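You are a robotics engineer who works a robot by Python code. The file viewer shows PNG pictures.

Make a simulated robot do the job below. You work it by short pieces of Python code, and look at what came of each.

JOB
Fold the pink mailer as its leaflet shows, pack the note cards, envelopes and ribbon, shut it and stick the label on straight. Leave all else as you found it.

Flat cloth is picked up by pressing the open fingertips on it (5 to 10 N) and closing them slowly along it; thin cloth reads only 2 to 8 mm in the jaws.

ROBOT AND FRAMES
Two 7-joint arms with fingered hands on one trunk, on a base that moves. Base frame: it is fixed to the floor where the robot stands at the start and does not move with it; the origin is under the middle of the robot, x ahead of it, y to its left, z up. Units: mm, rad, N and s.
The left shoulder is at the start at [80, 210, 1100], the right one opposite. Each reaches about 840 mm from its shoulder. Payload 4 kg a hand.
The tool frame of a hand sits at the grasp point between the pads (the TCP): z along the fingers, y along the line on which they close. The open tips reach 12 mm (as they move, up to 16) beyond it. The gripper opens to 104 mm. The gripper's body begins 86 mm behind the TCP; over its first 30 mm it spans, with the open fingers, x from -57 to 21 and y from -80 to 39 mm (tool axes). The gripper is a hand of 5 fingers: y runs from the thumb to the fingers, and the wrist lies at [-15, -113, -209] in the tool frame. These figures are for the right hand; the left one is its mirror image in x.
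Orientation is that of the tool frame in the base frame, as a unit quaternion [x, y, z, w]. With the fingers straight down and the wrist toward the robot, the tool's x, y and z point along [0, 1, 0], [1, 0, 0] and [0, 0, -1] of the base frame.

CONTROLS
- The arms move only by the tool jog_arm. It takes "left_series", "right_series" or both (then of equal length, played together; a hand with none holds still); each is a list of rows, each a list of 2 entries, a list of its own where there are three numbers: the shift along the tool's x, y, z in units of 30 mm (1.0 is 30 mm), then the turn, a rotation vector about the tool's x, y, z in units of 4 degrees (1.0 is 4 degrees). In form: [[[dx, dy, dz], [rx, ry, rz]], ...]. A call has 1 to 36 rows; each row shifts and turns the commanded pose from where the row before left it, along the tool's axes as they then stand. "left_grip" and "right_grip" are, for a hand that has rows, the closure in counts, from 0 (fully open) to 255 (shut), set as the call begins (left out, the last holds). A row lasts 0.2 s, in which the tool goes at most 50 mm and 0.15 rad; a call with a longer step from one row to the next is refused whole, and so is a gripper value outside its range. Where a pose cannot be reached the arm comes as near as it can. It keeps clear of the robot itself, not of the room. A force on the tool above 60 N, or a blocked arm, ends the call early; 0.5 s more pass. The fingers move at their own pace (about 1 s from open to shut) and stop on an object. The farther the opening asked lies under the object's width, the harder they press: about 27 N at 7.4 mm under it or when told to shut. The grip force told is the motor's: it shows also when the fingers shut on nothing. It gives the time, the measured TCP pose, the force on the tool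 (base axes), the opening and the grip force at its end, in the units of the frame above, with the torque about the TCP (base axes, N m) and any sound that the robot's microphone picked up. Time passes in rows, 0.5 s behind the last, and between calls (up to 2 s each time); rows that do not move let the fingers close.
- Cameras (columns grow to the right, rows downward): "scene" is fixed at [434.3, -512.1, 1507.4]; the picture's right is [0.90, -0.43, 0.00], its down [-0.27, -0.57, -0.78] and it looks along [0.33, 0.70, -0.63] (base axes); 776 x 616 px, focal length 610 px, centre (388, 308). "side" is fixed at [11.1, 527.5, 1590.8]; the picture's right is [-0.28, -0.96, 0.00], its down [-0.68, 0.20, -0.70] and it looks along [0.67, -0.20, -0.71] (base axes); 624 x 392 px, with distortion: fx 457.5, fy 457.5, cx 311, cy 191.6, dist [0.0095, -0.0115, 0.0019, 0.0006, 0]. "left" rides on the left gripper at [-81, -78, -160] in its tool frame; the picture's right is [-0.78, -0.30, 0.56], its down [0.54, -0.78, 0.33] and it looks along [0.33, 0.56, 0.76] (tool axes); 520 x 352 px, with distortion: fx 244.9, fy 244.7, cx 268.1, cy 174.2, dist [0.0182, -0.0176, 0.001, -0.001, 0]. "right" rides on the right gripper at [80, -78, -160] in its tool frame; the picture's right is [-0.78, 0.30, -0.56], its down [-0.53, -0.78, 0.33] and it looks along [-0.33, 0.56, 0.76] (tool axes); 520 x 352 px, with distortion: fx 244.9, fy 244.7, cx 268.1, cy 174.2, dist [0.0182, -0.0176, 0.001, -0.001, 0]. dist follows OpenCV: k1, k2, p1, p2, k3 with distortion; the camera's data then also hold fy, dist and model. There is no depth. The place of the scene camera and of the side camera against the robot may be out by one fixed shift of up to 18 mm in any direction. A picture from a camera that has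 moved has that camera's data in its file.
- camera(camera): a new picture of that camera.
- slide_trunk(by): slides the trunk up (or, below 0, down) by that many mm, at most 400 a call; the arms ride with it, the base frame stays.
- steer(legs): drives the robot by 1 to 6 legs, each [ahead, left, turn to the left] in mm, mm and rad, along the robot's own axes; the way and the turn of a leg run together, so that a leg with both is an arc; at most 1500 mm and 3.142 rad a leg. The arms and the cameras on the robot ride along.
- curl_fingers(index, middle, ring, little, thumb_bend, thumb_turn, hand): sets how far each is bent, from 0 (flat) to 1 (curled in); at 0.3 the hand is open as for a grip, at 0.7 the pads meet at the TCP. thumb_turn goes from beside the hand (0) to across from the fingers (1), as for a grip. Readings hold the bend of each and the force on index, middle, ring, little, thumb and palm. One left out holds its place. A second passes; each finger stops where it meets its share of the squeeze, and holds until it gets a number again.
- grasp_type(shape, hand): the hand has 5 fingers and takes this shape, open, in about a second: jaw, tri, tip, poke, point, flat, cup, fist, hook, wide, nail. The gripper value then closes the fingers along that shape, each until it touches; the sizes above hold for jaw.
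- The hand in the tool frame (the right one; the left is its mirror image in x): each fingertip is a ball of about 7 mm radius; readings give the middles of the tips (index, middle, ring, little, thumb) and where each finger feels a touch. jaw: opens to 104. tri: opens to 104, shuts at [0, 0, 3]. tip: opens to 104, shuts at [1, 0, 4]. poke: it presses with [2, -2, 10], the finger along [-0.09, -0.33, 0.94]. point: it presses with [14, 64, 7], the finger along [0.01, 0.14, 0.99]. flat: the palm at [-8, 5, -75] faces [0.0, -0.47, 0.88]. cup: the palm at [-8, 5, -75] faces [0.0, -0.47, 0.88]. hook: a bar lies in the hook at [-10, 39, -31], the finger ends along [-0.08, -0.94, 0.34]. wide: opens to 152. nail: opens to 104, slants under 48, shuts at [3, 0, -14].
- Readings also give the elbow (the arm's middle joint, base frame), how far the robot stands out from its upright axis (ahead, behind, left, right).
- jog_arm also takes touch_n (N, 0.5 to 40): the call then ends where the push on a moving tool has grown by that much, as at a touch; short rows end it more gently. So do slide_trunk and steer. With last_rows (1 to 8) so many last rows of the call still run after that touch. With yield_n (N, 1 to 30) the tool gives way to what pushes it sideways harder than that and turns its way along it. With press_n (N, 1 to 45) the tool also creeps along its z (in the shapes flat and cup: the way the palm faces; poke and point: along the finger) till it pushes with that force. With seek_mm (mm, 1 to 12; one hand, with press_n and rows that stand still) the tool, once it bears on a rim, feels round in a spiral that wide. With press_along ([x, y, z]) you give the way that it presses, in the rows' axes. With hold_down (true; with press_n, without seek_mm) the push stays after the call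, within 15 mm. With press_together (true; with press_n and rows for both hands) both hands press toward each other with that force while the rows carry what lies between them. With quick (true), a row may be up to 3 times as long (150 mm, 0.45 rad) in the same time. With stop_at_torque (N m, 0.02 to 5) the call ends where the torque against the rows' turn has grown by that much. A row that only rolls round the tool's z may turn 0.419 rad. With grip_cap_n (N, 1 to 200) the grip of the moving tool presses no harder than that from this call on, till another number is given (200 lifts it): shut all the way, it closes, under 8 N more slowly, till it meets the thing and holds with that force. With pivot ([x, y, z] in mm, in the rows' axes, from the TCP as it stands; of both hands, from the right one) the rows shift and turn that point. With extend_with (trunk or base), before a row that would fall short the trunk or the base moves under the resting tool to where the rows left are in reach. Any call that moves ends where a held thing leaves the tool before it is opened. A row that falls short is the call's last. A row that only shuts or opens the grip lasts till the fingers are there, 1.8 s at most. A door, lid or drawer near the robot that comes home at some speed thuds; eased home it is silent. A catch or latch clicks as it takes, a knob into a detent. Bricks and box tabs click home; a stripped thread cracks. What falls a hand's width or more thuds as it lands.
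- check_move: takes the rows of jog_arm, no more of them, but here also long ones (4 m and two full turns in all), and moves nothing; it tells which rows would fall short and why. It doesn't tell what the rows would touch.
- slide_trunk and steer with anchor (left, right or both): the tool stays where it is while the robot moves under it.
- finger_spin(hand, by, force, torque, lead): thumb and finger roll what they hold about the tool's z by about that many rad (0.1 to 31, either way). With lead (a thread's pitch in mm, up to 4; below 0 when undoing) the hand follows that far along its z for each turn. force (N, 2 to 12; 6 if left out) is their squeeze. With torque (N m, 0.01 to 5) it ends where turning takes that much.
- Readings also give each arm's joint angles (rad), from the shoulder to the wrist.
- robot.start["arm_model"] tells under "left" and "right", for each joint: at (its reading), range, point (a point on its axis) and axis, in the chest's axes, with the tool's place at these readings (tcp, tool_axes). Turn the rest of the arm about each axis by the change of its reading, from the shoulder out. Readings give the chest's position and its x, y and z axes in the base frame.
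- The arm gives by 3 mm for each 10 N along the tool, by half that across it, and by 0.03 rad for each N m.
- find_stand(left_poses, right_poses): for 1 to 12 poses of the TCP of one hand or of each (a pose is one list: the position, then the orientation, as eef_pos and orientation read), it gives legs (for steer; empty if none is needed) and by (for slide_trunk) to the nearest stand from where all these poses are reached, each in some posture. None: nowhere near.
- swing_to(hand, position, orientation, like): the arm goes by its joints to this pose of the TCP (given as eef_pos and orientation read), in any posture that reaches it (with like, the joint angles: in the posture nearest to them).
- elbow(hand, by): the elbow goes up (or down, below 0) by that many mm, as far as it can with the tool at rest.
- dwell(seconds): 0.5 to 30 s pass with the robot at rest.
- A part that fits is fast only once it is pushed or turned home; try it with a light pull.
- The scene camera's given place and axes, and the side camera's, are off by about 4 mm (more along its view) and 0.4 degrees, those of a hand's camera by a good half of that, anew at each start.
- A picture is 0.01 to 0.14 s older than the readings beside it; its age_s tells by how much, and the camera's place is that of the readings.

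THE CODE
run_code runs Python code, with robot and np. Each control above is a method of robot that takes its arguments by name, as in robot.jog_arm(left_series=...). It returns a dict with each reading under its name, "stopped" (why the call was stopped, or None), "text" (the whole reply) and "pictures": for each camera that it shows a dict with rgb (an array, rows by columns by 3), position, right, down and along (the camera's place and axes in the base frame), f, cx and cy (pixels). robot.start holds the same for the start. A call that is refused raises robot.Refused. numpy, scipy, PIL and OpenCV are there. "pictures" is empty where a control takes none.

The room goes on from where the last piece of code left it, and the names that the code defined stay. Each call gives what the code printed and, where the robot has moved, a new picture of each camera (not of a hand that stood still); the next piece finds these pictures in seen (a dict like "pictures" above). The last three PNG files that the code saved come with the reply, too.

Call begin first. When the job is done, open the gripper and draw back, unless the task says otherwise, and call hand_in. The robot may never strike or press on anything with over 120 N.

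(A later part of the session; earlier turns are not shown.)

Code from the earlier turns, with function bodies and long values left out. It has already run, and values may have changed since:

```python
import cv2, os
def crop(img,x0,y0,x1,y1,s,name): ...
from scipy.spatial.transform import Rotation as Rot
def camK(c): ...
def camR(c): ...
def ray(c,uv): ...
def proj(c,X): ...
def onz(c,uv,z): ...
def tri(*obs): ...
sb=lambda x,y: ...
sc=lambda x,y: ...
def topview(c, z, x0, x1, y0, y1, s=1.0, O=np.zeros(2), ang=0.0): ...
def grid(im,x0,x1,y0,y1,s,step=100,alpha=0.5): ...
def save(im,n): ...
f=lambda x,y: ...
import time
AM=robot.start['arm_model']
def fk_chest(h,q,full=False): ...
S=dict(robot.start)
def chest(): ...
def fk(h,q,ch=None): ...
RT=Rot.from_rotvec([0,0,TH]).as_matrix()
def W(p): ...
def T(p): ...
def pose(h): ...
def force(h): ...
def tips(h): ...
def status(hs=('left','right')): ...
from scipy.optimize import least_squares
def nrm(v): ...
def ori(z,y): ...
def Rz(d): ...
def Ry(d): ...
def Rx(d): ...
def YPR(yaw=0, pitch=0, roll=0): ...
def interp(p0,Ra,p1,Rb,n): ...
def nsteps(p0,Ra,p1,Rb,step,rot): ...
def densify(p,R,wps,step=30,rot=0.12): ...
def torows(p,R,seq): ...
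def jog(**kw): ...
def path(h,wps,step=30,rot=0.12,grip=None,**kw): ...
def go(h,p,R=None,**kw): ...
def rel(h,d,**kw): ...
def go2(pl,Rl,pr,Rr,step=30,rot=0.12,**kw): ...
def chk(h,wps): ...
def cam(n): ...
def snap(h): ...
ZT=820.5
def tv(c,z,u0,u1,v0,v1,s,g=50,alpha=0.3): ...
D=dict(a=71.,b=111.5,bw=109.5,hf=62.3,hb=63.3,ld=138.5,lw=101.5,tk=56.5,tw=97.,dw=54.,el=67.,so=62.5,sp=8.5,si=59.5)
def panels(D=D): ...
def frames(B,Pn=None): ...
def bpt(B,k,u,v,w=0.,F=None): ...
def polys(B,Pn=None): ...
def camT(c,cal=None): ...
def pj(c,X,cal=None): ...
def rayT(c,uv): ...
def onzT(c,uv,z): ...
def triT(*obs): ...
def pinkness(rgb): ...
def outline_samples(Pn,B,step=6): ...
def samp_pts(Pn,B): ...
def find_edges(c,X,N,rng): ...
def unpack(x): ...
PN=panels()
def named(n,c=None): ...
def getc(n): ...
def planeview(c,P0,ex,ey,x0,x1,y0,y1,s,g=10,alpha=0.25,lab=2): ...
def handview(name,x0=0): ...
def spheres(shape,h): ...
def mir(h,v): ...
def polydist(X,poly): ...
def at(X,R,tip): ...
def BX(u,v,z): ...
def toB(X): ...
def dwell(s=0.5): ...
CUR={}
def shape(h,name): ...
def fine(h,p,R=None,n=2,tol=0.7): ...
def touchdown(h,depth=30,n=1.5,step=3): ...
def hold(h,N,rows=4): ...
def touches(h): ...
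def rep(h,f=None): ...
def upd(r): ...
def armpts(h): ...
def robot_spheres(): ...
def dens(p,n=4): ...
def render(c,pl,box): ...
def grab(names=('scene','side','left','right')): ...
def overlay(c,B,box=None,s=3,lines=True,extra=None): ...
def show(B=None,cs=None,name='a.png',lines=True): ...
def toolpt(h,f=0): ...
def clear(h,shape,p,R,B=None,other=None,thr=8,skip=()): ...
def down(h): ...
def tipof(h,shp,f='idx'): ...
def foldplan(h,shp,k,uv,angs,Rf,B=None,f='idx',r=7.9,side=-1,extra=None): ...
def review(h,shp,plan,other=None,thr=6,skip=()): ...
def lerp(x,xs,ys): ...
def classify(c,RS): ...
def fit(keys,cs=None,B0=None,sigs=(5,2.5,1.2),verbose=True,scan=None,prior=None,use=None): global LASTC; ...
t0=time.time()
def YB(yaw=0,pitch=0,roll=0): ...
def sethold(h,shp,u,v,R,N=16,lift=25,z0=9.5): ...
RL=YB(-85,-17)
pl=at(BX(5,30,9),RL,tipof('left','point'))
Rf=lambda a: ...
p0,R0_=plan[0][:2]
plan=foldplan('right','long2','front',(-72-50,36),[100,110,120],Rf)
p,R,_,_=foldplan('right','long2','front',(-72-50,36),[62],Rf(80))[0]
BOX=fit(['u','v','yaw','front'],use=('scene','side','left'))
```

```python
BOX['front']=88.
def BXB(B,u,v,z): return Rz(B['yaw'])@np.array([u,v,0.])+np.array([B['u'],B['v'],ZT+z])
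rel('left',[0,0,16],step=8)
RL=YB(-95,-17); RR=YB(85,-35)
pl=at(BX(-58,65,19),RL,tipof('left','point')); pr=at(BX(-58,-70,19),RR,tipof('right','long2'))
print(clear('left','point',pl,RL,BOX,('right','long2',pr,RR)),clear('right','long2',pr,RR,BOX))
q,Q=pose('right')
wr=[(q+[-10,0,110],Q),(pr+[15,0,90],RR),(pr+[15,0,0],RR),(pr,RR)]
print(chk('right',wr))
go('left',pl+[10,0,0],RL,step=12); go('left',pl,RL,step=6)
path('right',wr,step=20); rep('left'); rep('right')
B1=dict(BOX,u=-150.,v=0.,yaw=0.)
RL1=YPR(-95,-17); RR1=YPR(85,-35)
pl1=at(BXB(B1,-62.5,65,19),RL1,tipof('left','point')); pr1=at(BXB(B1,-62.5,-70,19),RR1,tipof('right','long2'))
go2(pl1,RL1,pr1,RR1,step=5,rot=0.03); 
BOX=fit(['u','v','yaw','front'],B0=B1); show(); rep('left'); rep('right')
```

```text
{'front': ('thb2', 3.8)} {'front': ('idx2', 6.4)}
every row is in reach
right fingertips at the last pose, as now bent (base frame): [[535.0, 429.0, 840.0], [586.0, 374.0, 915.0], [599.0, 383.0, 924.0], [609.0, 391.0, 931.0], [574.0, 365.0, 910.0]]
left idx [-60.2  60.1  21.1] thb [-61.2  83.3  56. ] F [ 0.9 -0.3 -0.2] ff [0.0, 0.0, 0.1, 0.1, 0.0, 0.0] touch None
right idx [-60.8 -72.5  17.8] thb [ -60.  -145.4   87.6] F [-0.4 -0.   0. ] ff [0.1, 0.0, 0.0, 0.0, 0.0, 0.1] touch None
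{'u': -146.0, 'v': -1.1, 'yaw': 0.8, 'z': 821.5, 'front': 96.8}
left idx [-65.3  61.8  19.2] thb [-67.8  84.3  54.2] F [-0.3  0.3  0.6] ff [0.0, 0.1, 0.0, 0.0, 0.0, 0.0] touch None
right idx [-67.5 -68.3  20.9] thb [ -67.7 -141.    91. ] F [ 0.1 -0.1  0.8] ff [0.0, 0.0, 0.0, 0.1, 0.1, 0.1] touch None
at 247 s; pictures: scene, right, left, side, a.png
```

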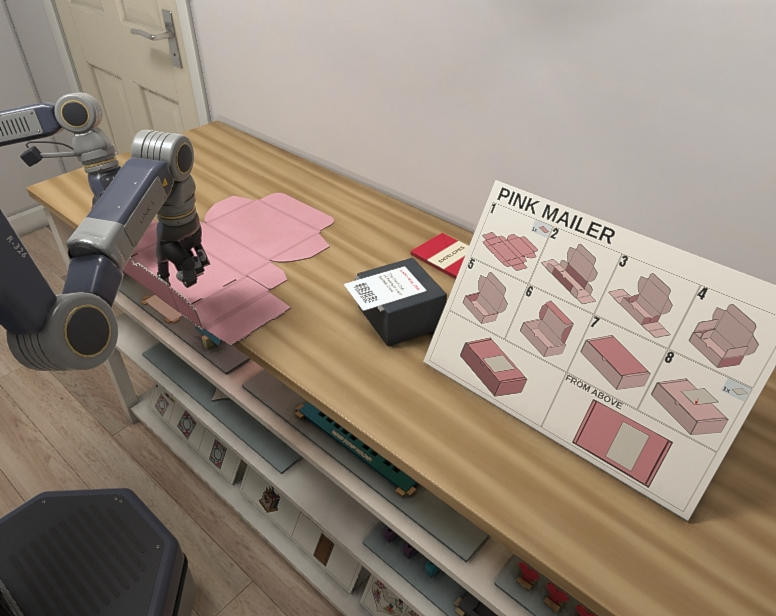

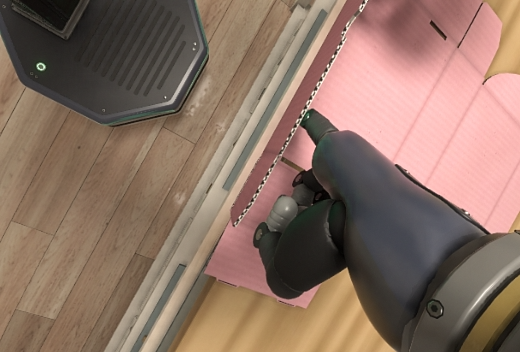

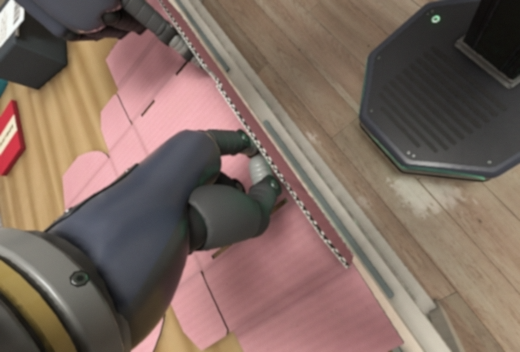

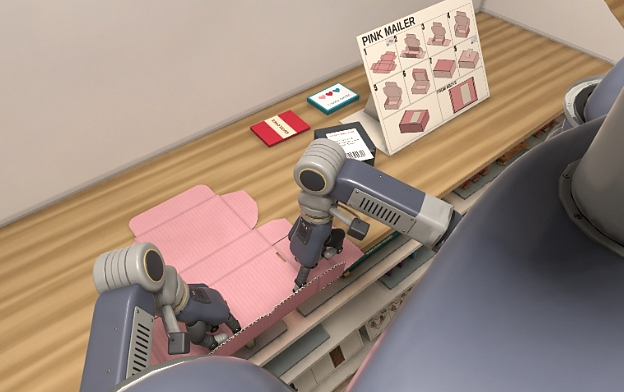

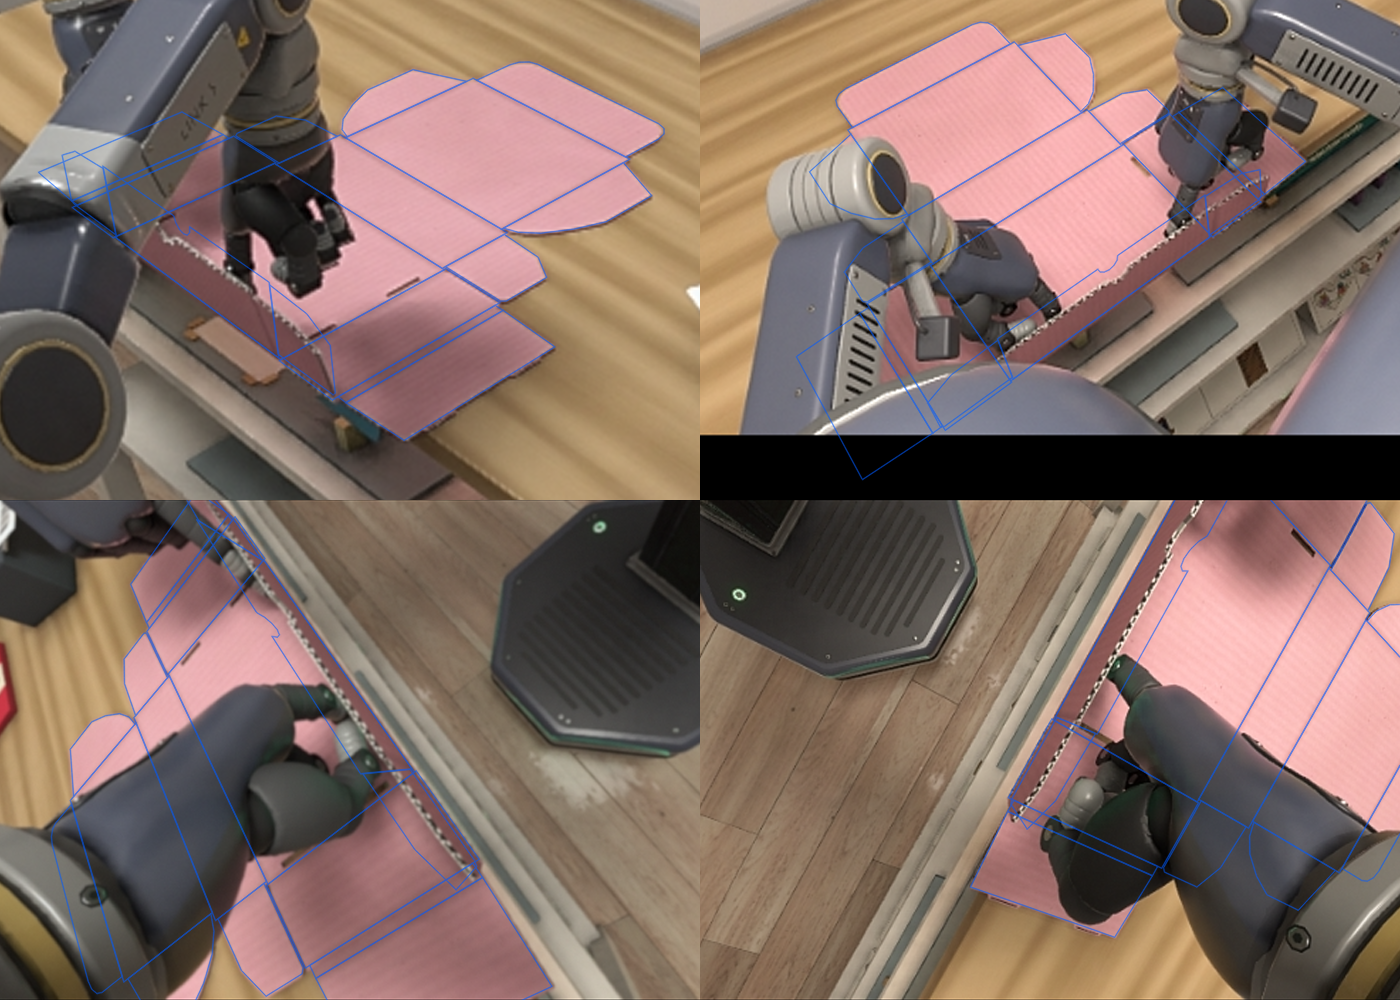

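```python
BOX['front']=87.
def tipped(B,th):
    hp=bpt(B,'base',D['a'],0); R=Rz(B['yaw'])@Ry(th); c=hp-R@np.array([D['a'],0,0])
    return dict(B,pitch=th,back=th,u=c[0],v=c[1],z=c[2])
RL=YB(-80,-17); pl=at(BX(104,10,9),RL,tipof('left','point'))
plan=[]
for th in(-5,0,8,16,24,32,40,48,56,64):
    B=tipped(BOX,th); R=YB(25,lerp(th,[0,16,64],[32,30,5])); X=bpt(B,'base',lerp(th,[0,16],[-65,-55]),0,-8.5)
    plan.append((at(X,R,tipof('right','long2')),R,B,th))
review('right','long2',plan,('left','point',pl,RL))
for p,R,B,a in plan[-4:]: print(a,clear('left','point',pl,RL,B,thr=15))
q,Q=pose('right'); p0,R0_=plan[0][:2]
wr=[(q+[15,0,0],Q),(q+[15,0,110],Q),(p0+[-30,-30,200],R0_),(p0+[-40,-20,0],R0_),(p0,R0_)]
print(chk('right',wr+[(p,R) for p,R,_,_ in plan])); print(chk('left',[(pl+[0,0,50],RL),(pl,RL)]))
for p,R in densify(q,Q,wr,step=20):
    c=clear('right','long2',p,R,BOX,('left','point',pl,RL),thr=10)
    if c: print(p.round(),c)
```

```text
-5 [-267.  -43.  728.] {'base': ('idx2', -2.2), 'front': ('idx2', -2.2)}
0 [-268.  -43.  740.] {'base': ('idx2', -1.4), 'front': ('idx2', -1.4)}
8 [-264.  -43.  759.] {'base': ('idx1', -1.0), 'front': ('idx1', -1.0)}
16 [-258.  -44.  777.] {'base': ('idx1', 0.2), 'front': ('idx1', 0.4)}
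24 [-257.  -46.  800.] {'base': ('idx2', 0.6), 'front': ('idx1', 1.3)}
32 [-254.  -48.  822.] {'base': ('idx2', 0.6), 'front': ('idx1', 2.2)}
40 [-248.  -49.  843.] {'base': ('idx2', 0.6), 'front': ('idx1', 3.1)}
48 [-240.  -51.  863.] {'base': ('idx2', 0.6), 'front': ('idx1', 4.1)}
56 [-230.  -52.  881.] {'base': ('idx2', 0.6), 'front': ('idx1', 5.1)}
64 [-218.  -53.  898.] {'base': ('idx2', 0.6)}
40 {'table': ('idx2', 2.0), 'back': ('idx2', 0.1)}
48 {'table': ('idx2', 2.0), 'back': ('idx2', 0.1)}
56 {'table': ('idx2', 2.0), 'back': ('idx2', 0.1)}
64 {'table': ('idx2', 2.0), 'back': ('idx2', 0.1)}
right hand would fall short: row 3, 4, 5, 6, 7, 8, 9, 10, 11, 12, 13 (row 3: joint 1, 3 at its end (1 is at the shoulder); short by 36.0 mm and 0.367 rad; another posture of the arm reaches the last pose; with extend_with the robot looks for a place from which the rows are in reach)
right fingertips at the last pose, as now bent (base frame): [[497.0, 502.0, 933.0], [444.0, 413.0, 946.0], [454.0, 399.0, 953.0], [461.0, 389.0, 960.0], [434.0, 424.0, 940.0]]
every row is in reach
left fingertips at the last pose, as now bent (base frame): [[584.0, 548.0, 831.0], [575.0, 603.0, 906.0], [587.0, 612.0, 913.0], [598.0, 617.0, 917.0], [568.0, 565.0, 866.0]]
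[-267.  -43.  728.] {'base': ('idx1', 9.7), 'front': ('idx1', 9.7)}
at 247 s; pictures: scene, side
```

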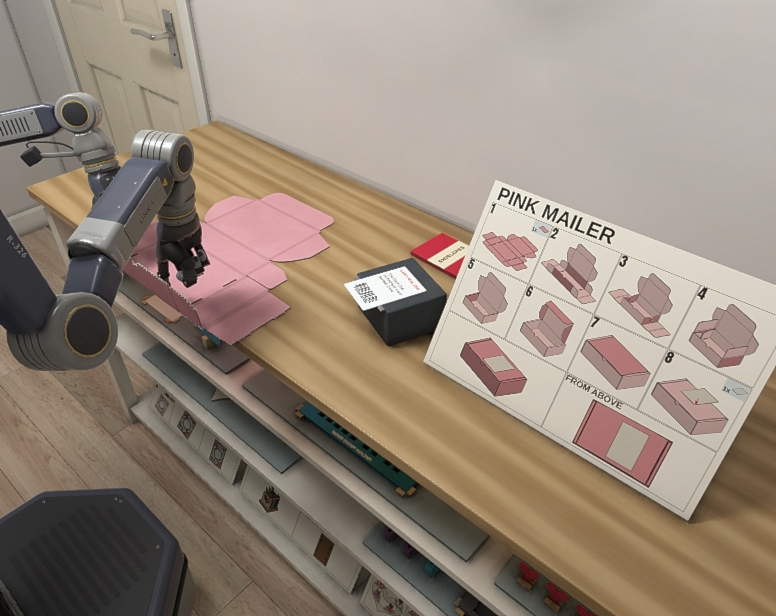

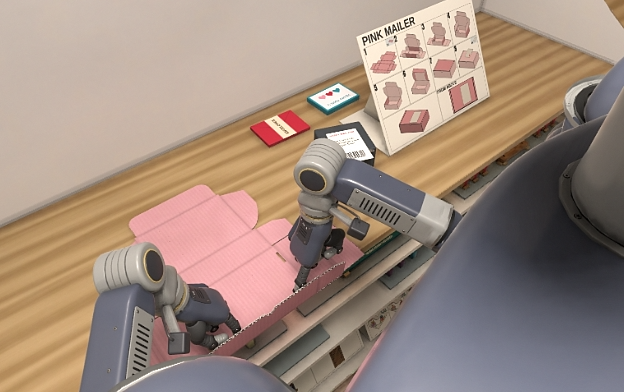

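```python
q,Q=pose('right'); path('right',[(q+[15,0,0],Q),(q+[15,-20,120],Q)],step=15)
q,Q=pose('left'); path('left',[(q+[20,0,0],Q),(pl+[0,0,25],RL)],step=15)
status(); print(T(S['right_elbow']),T(S['left_elbow']))
def ik(h,p,R,q0,ch=None,w0=0.02):
    lo,hi=np.array(AM[h]['range']).T; c,Rc=ch or chest(); pw=W(p); Rw=RT@R; q0=np.clip(np.array(q0,float),lo+1e-3,hi-1e-3)
    def f(q):
        a,A=fk_chest(h,q); a=c+Rc@a; A=Rc@A
        mid=(lo+hi)/2; rng=(hi-lo)/2
        return np.concatenate([(a-pw)/10,Rot.from_matrix(Rw.T@A).as_rotvec()*20,w0*(q-q0),0.1*((q-mid)/rng)**5])
    o=least_squares(f,q0,bounds=(lo,hi),xtol=1e-4,ftol=1e-5); r=o.fun
    return o.x,float(np.linalg.norm(r[:3])*10),float(np.linalg.norm(r[3:6])/20),float(np.min(np.minimum(o.x-lo,hi-o.x)))
for mid in ([-200,-200,950],[-250,-220,900]):
    wr=[(np.array(mid,float),YPR(45,10)),(p0+[-50,-50,90],YPR(35,25)),(p0+[-40,-20,0],R0_),(p0,R0_)]
    print(chk('right',wr+[(p,R) for p,R,_,_ in plan]))
print(ik('right',p0,R0_,[-0.04,-0.63,0.1,1.46,1.83,-0.62,-2.17]))
```

```text
left p [-36.9  68.1 874.8] z [-0.05  0.29 -0.96] y [ 0.18 -0.94 -0.29] F [-0.2 -0.  -0.7] ff [0.1, 0.0, 0.0, 0.1, 0.0, 0.0] w 0.0 q [ 0.18  0.94 -1.    0.85  1.02 -1.29 -0.93]
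right p [-193.2 -184.2  996.5] z [-0.05 -0.57 -0.82] y [ 0.07  0.82 -0.58] F [ 0.3 -0.4 -0.7] ff [0.0, 0.0, 0.1, 0.1, 0.1, 0.0] w 85.9 q [ 0.64  0.81 -1.1   1.77  0.83 -2.02 -0.73]
t 251.9 stopped None
[-360.37 -346.09 1083.4 ] [-293.76  274.24 1115.3 ]
every row is in reach
right fingertips at the last pose, as now bent (base frame): [[497.0, 503.0, 932.0], [444.0, 413.0, 946.0], [454.0, 400.0, 953.0], [461.0, 390.0, 960.0], [434.0, 425.0, 940.0]]
every row is in reach
right fingertips at the last pose, as now bent (base frame): [[497.0, 503.0, 933.0], [444.0, 413.0, 946.0], [454.0, 400.0, 953.0], [461.0, 390.0, 960.0], [434.0, 424.0, 940.0]]
(array([ 0.79, -0.58, -0.36,  1.25,  1.73, -0.74, -2.45]), 0.0014793421552996024, 1.8323573135812268e-05, 0.5498400394173117)
at 252 s; pictures: scene, right, left, side
```

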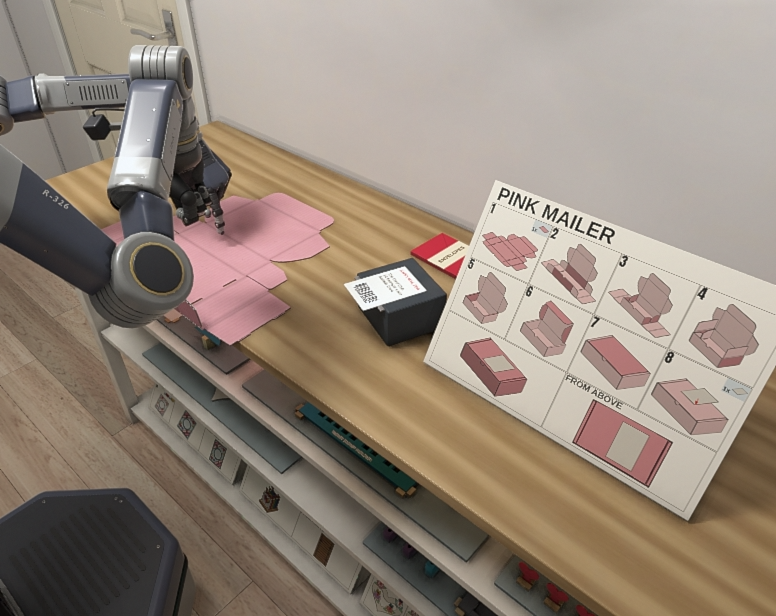

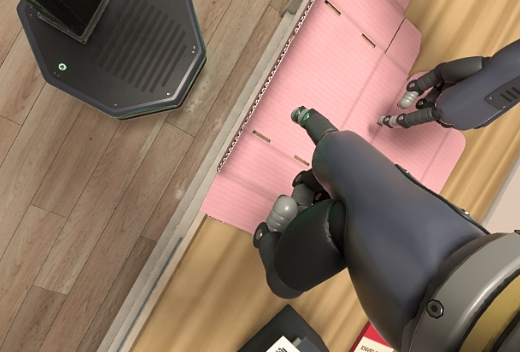

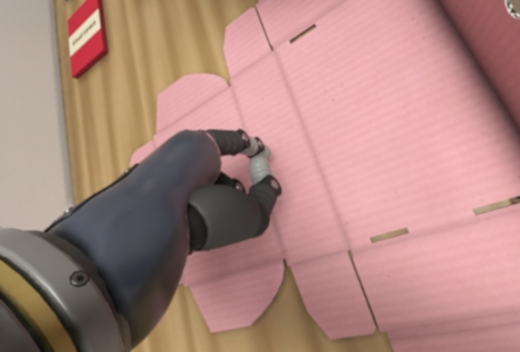

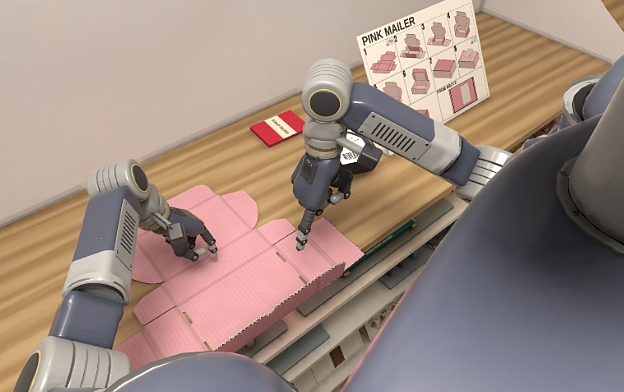

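```python
def other_of(h):
    o='left' if h=='right' else 'right'; return (o,CUR[o],*pose(o))
def verify(h,wps,B=None,thr=5,ign=(),reach=True):
    q,Q=pose(h); worst={}
    for p,R in densify(q,Q,[(np.array(a,float),b) for a,b in wps],step=8,rot=0.05):
        for k,v in clear(h,CUR[h],p,R,B or BOX,other_of(h),thr=thr).items():
            if k in ign: continue
            if k not in worst or v[-1]<worst[k][0][-1]: worst[k]=(v,p.round())
    ok=all(v[0][-1]>=(thr if k!='other' else thr) for k,v in worst.items())
    if worst: print('near:',worst)
    if reach:
        w=[];R=Q
        for a,b in wps: R=R if b is None else b; w.append((a,R))
        t=chk(h,w)
        if not t.startswith('every'): print(t.split('\n')[0]); ok=False
    return ok
def spath(h,wps,B=None,thr=5,ign=(),step=20,**kw):
    if not verify(h,wps,B,thr,ign): raise RuntimeError('path not clear')
    return path(h,wps,step=step,**kw)
sethold('left','point',97,5,RL,16,lift=0)
BOX=fit(['u','v','yaw'])
plan=[]
for th in(-6,0,8,16,24,32,40,48,56,64):
    B=tipped(BOX,th); R=YB(25,lerp(th,[0,16,64],[32,30,5])); X=bpt(B,'base',lerp(th,[0,16],[-65,-55]),0,-8.5)
    plan.append((at(X,R,tipof('right','long2')),R,B,th))
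p0,R0_=plan[0][:2]
spath('right',[(np.array([-230,-220,960.]),YPR(45,5)),(p0+[-55,-60,90],YPR(35,25)),(p0+[-40,-20,0],R0_),(p0,R0_)])
rep('right')
for p,R,B,a in plan[1:6]:
    go('right',p,R,step=6,rot=0.06); print(a,end=' '); rep('right')
cs=grab(); show(B,cs); rep('left')
```

```text
STOPPED stopped in row 6 (left hand): the force on the tool changed by as much as was asked; the commanded pose now lies on the row's line, as far along as the tool got
left idx [98.5  0.4  9.2] thb [92.8 20.9 42.9] F [-2.9  2.5 16.4] ff [16.6, 0.0, 0.1, 0.1, 0.0, 0.1] touch [[-11.6, 68.0, 5.0], None, None, None, None]
{'u': -147.0, 'v': -1.1, 'yaw': 0.9, 'z': 821.5, 'front': 87.0}
right idx [-64.8  -0.4 -23.5] thb [-145.8  -45.8  -63.3] F [ 0.4 -0.8  0. ] ff [0.1, 0.0, 0.0, 0.0, 0.1, 0.0] touch None
0 right idx [-65.2  -1.1  -9.1] thb [-146.3  -46.9  -48.2] F [-0.7 -0.2 -0.5] ff [0.3, 0.0, 0.0, 0.1, 0.0, 0.0] touch [[10.7, 95.9, -35.1], None, None, None, None]
8 right idx [-60.2   1.4  10.4] thb [-142.1  -44.6  -29.5] F [-0.6  0.  -1.8] ff [1.4, 0.0, 0.0, 0.1, 0.0, 0.0] touch [[8.7, 93.3, -41.0], None, None, None, None]
16 right idx [-52.5  -1.4  27.4] thb [-136.2  -45.4  -10. ] F [-0.7 -1.  -2.2] ff [2.3, 0.0, 0.1, 0.0, 0.1, 0.1] touch [[6.7, 101.8, -31.6], None, None, None, None]
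24 right idx [-46.3  -3.4  47.8] thb [-131.   -51.    14.1] F [-0.7 -1.1 -1.9] ff [2.3, 0.1, 0.0, 0.0, 0.0, 0.1] touch [[9.5, 103.5, -35.9], None, None, None, None]
32 right idx [-41.9   2.5  63.9] thb [-128.1  -46.2   36.5] F [-1.5 -1.  -2. ] ff [2.5, 0.0, 0.0, 0.0, 0.1, 0.0] touch [[9.3, 102.8, -36.5], None, None, None, None]
left idx [101.6  -1.8   9.4] thb [94.3 20.8 42.9] F [-2.1  4.1 16.4] ff [16.5, 0.0, 0.0, 0.0, 0.1, 0.0] touch [[-12.1, 69.1, 5.6], None, None, None, None]
at 270 s; pictures: scene, right, left, side, a.png
```

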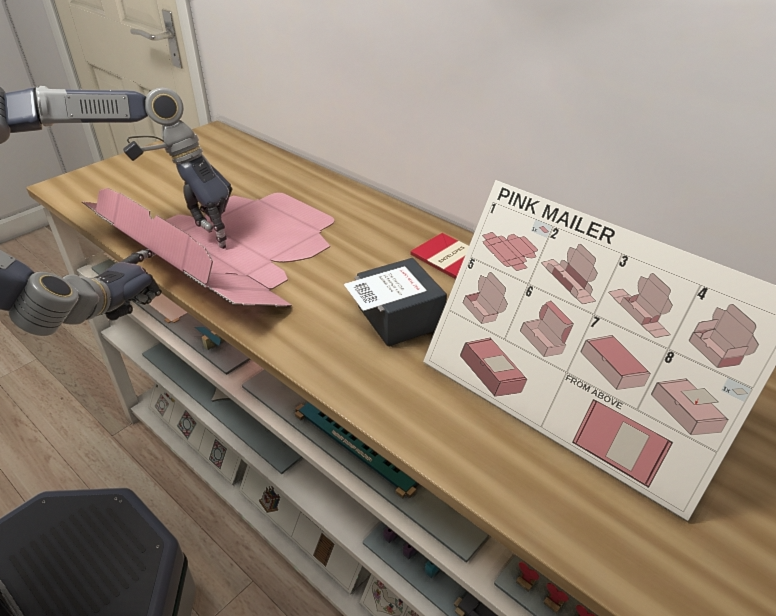

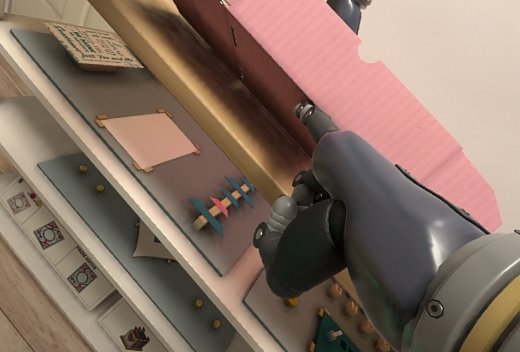

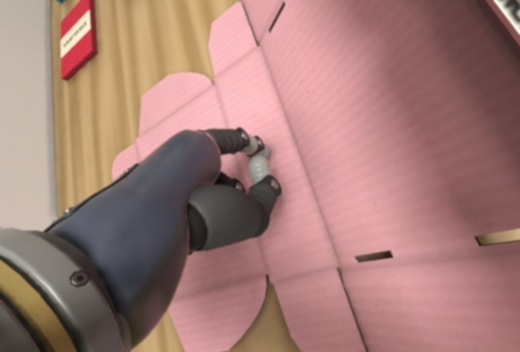

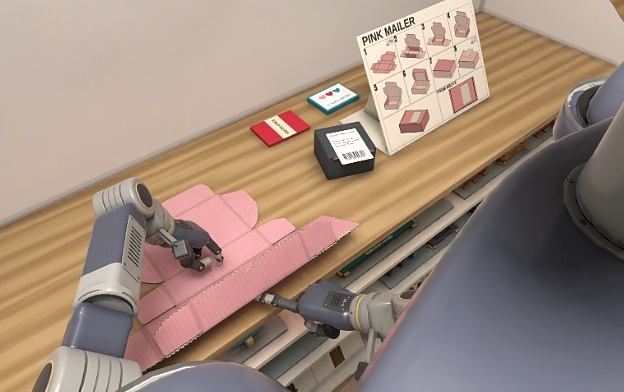

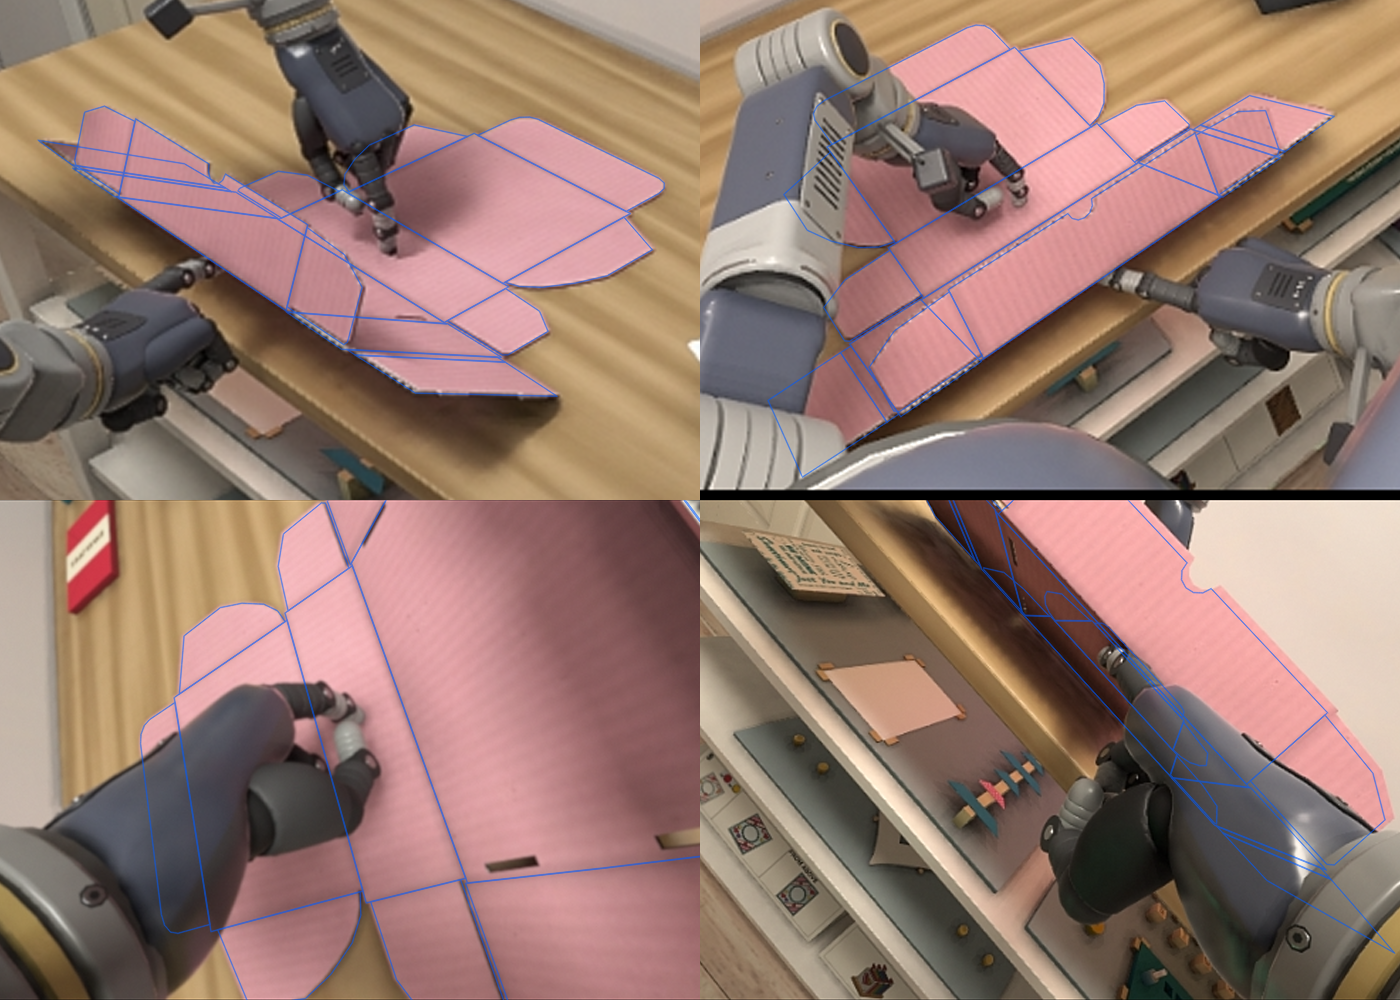

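```python
for th in(56,60,64,68,72,76): print(th,clear('left','point',*pose('left'),tipped(BOX,th),thr=15))
def tp(th):
    B=tipped(BOX,th); R=YB(25,lerp(th,[0,16,64],[32,30,5])); X=bpt(B,'base',lerp(th,[0,16],[-65,-55]),0,-8.5)
    return at(X,R,tipof('right','long2')),R
for th in(40,48,56,64):
    go('right',*tp(th),step=6,rot=0.06); print(th,end=' '); rep('right')
cs=grab(); show(tipped(BOX,64),cs); rep('left')
```

```text
56 {'table': ('idx2', 0.3), 'back': ('idx2', -1.6)}
60 {'table': ('idx2', 0.3), 'back': ('idx2', -1.6)}
64 {'table': ('idx2', 0.3), 'front': ('palm', 14.6), 'back': ('idx2', -1.6)}
68 {'table': ('idx2', 0.3), 'front': ('palm', 4.6), 'back': ('idx2', -1.6)}
72 {'table': ('idx2', 0.3), 'front': ('palm', -4.7), 'back': ('idx2', -1.6), 'earFL': ('flange', 8.3)}
76 {'table': ('idx2', 0.3), 'front': ('palm', -11.2), 'back': ('idx2', -1.6), 'earFL': ('flange', 1.5)}
40 right idx [-29.9  -0.4  77.4] thb [-117.8  -50.5   59.5] F [-1.5 -1.2 -1.5] ff [2.0, 0.1, 0.0, 0.1, 0.0, 0.0] touch [[9.7, 105.4, -27.4], None, None, None, None]
48 right idx [-26.6   3.3  86.1] thb [-110.6  -48.6   82.4] F [-0.7 -0.5 -1.9] ff [1.7, 0.0, 0.1, 0.0, 0.1, 0.1] touch [[14.0, 100.6, -24.1], None, None, None, None]
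56 right idx [ -9.9   7.1 102.1] thb [-95.6 -50.1  98.7] F [-1.7  0.8 -1.1] ff [1.8, 0.1, 0.0, 0.0, 0.0, 0.0] touch [[17.7, 106.1, -27.3], None, None, None, None]
64 right idx [  0.9   5.8 105.6] thb [-81.1 -49.8 114.4] F [-1.8 -0.5 -1.7] ff [2.0, 0.0, 0.0, 0.0, 0.0, 0.0] touch [[17.1, 98.3, -27.5], None, None, None, None]
left idx [100.9  -0.1   9.9] thb [94.  21.4 43.4] F [-1.7  2.9 16.8] ff [16.3, 0.0, 0.0, 0.0, 0.1, 0.1] touch [[-12.0, 69.0, 5.5], None, None, None, None]
at 276 s; pictures: scene, right, left, side, a.png
```

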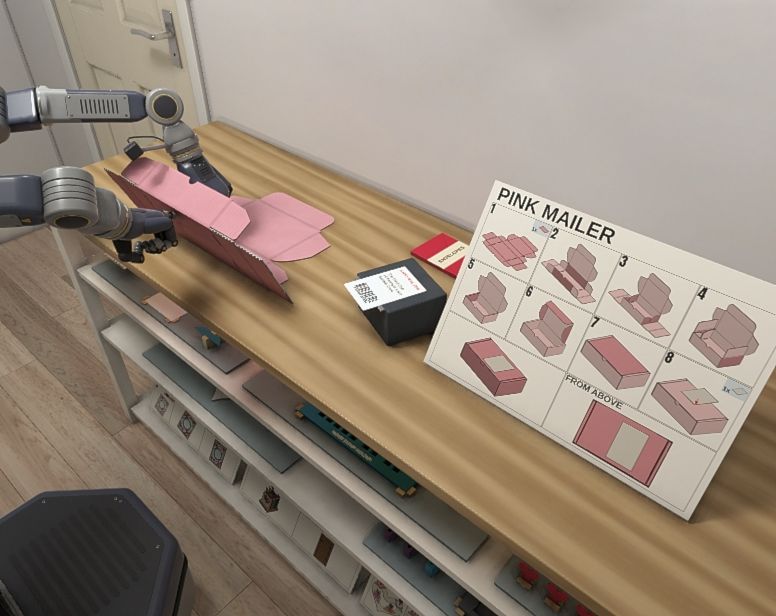

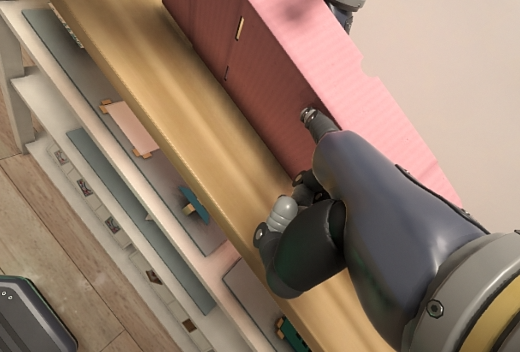

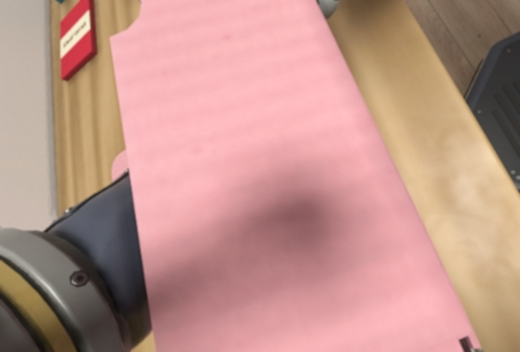

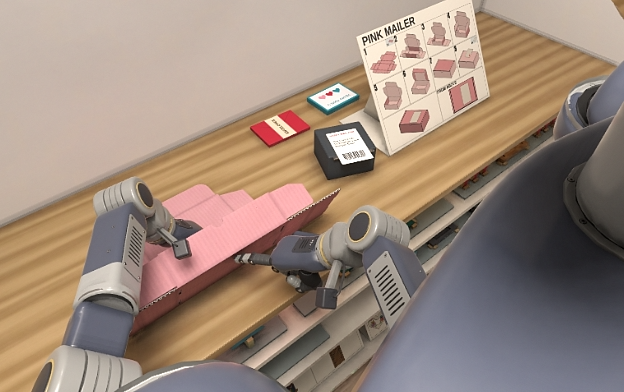

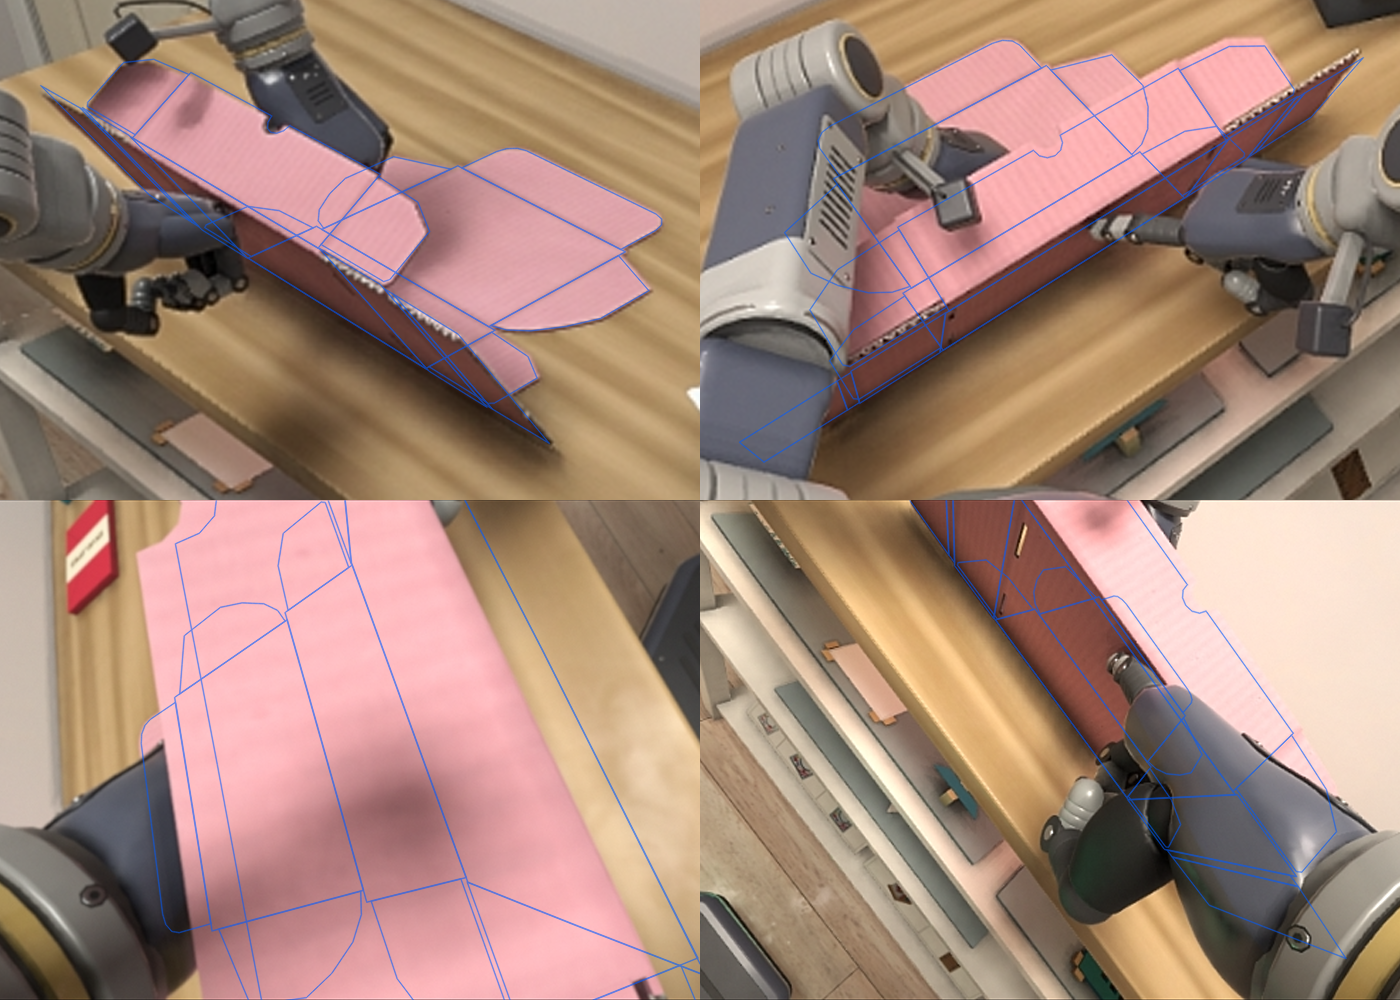

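```python
path('right',[tp(th) for th in(56,48,40,32,24)],step=8); rep('right')
rel('right',[-45,-25,-5],step=10)
Bt=tipped(BOX,30); 
rel('left',[5,0,25],step=8)
def fit_tipped(B,th0):
    cs=grab(); best=None
    Bq=fit(['u','v','yaw','z','pitch','back'],cs=cs,B0=tipped(B,th0)); return Bq
Bt=fit_tipped(BOX,30); show(Bt)
def minclear(h,shp,p,R,Bs,skip=('idx2',),ignore=()):
    A,nm=spheres_c(shp,h); X=p+A[:,:3]@R.T; m=np.array([n not in skip for n in nm]); X=X[m]; r=A[m,3]; best=1e3
    best=min(best,float(np.min(X[:,2]-r-ZT))+5)
    for F in Bs:
        for k in PN:
            if k in ignore: continue
            best=min(best,float(np.min(polydist((X-F[k][1])@F[k][0],PA[k])-r-1.2)))
    return best
PA={k:np.array(PN[k][3],float) for k in PN}
_SC={}
def spheres_c(shp,h):
    if (shp,h) not in _SC: _SC[shp,h]=spheres(shp,h)
    return _SC[shp,h]
Bs=[frames(dict(BOX,back=123,lid=l)) for l in(3,)]
res=[]
rng=np.random.default_rng(0)
for i in range(2500):
    shp=('point','poke')[i%2]; u=rng.uniform(-55,0); v=rng.uniform(0,95); y=rng.uniform(-110,-10); pt=rng.uniform(-35,-5) if shp=='point' else rng.uniform(0,25); ro=rng.uniform(-20,20)
    R=YB(y,pt,ro); p=at(BX(u,v,9.5),R,tipof('left',shp))
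    res.append((minclear('left',shp,p,R,Bs,ignore=('base','sideL','spineL','innerL','sideR','spineR','innerR','dustR','earFR','earBR')),shp,u,v,y,pt,ro))
res.sort(reverse=True)
for r in res[:12]: print(r[1],np.round([r[0],*r[2:]],1))
```

```text
right idx [-48.3  -0.4  45.8] thb [-132.2  -47.8   16.6] F [-0.  -0.3 -0.6] ff [0.0, 0.0, 0.0, 0.0, 0.0, 0.0] touch None
{'u': -134.2, 'v': -1.9, 'yaw': 1.1, 'z': 862.0, 'pitch': 33.8, 'front': 87.0, 'back': 33.3}
poke [  1.  -40.6  49.  -91.1  13.6  18.2]
poke [  0.8 -43.9  48.6 -93.8  22.7  15.5]
point [  0.6  -8.2  43.1 -17.4 -13.5 -16.9]
poke [ -0.5 -38.7  57.3 -88.7  22.2  17.5]
point [ -0.9 -22.8  38.2 -20.7 -18.5 -16.4]
poke [ -1.3 -38.4  79.5 -93.4  21.   17.5]
poke [ -1.6 -47.4  48.6 -88.5  17.2  12.3]
point [ -1.6 -14.9  92.8 -20.4 -13.2  -4.9]
point [ -2.5 -12.3  74.4 -20.5 -10.7  -7.7]
poke [ -2.5  -0.4  78.9 -13.4  23.3  15.8]
poke [ -2.8  -2.4  14.1 -12.7  22.2  12.9]
point [ -3.1 -38.2  72.5 -41.6 -15.7 -19.4]
at 283 s; pictures: scene, right, left, side, a.png
```

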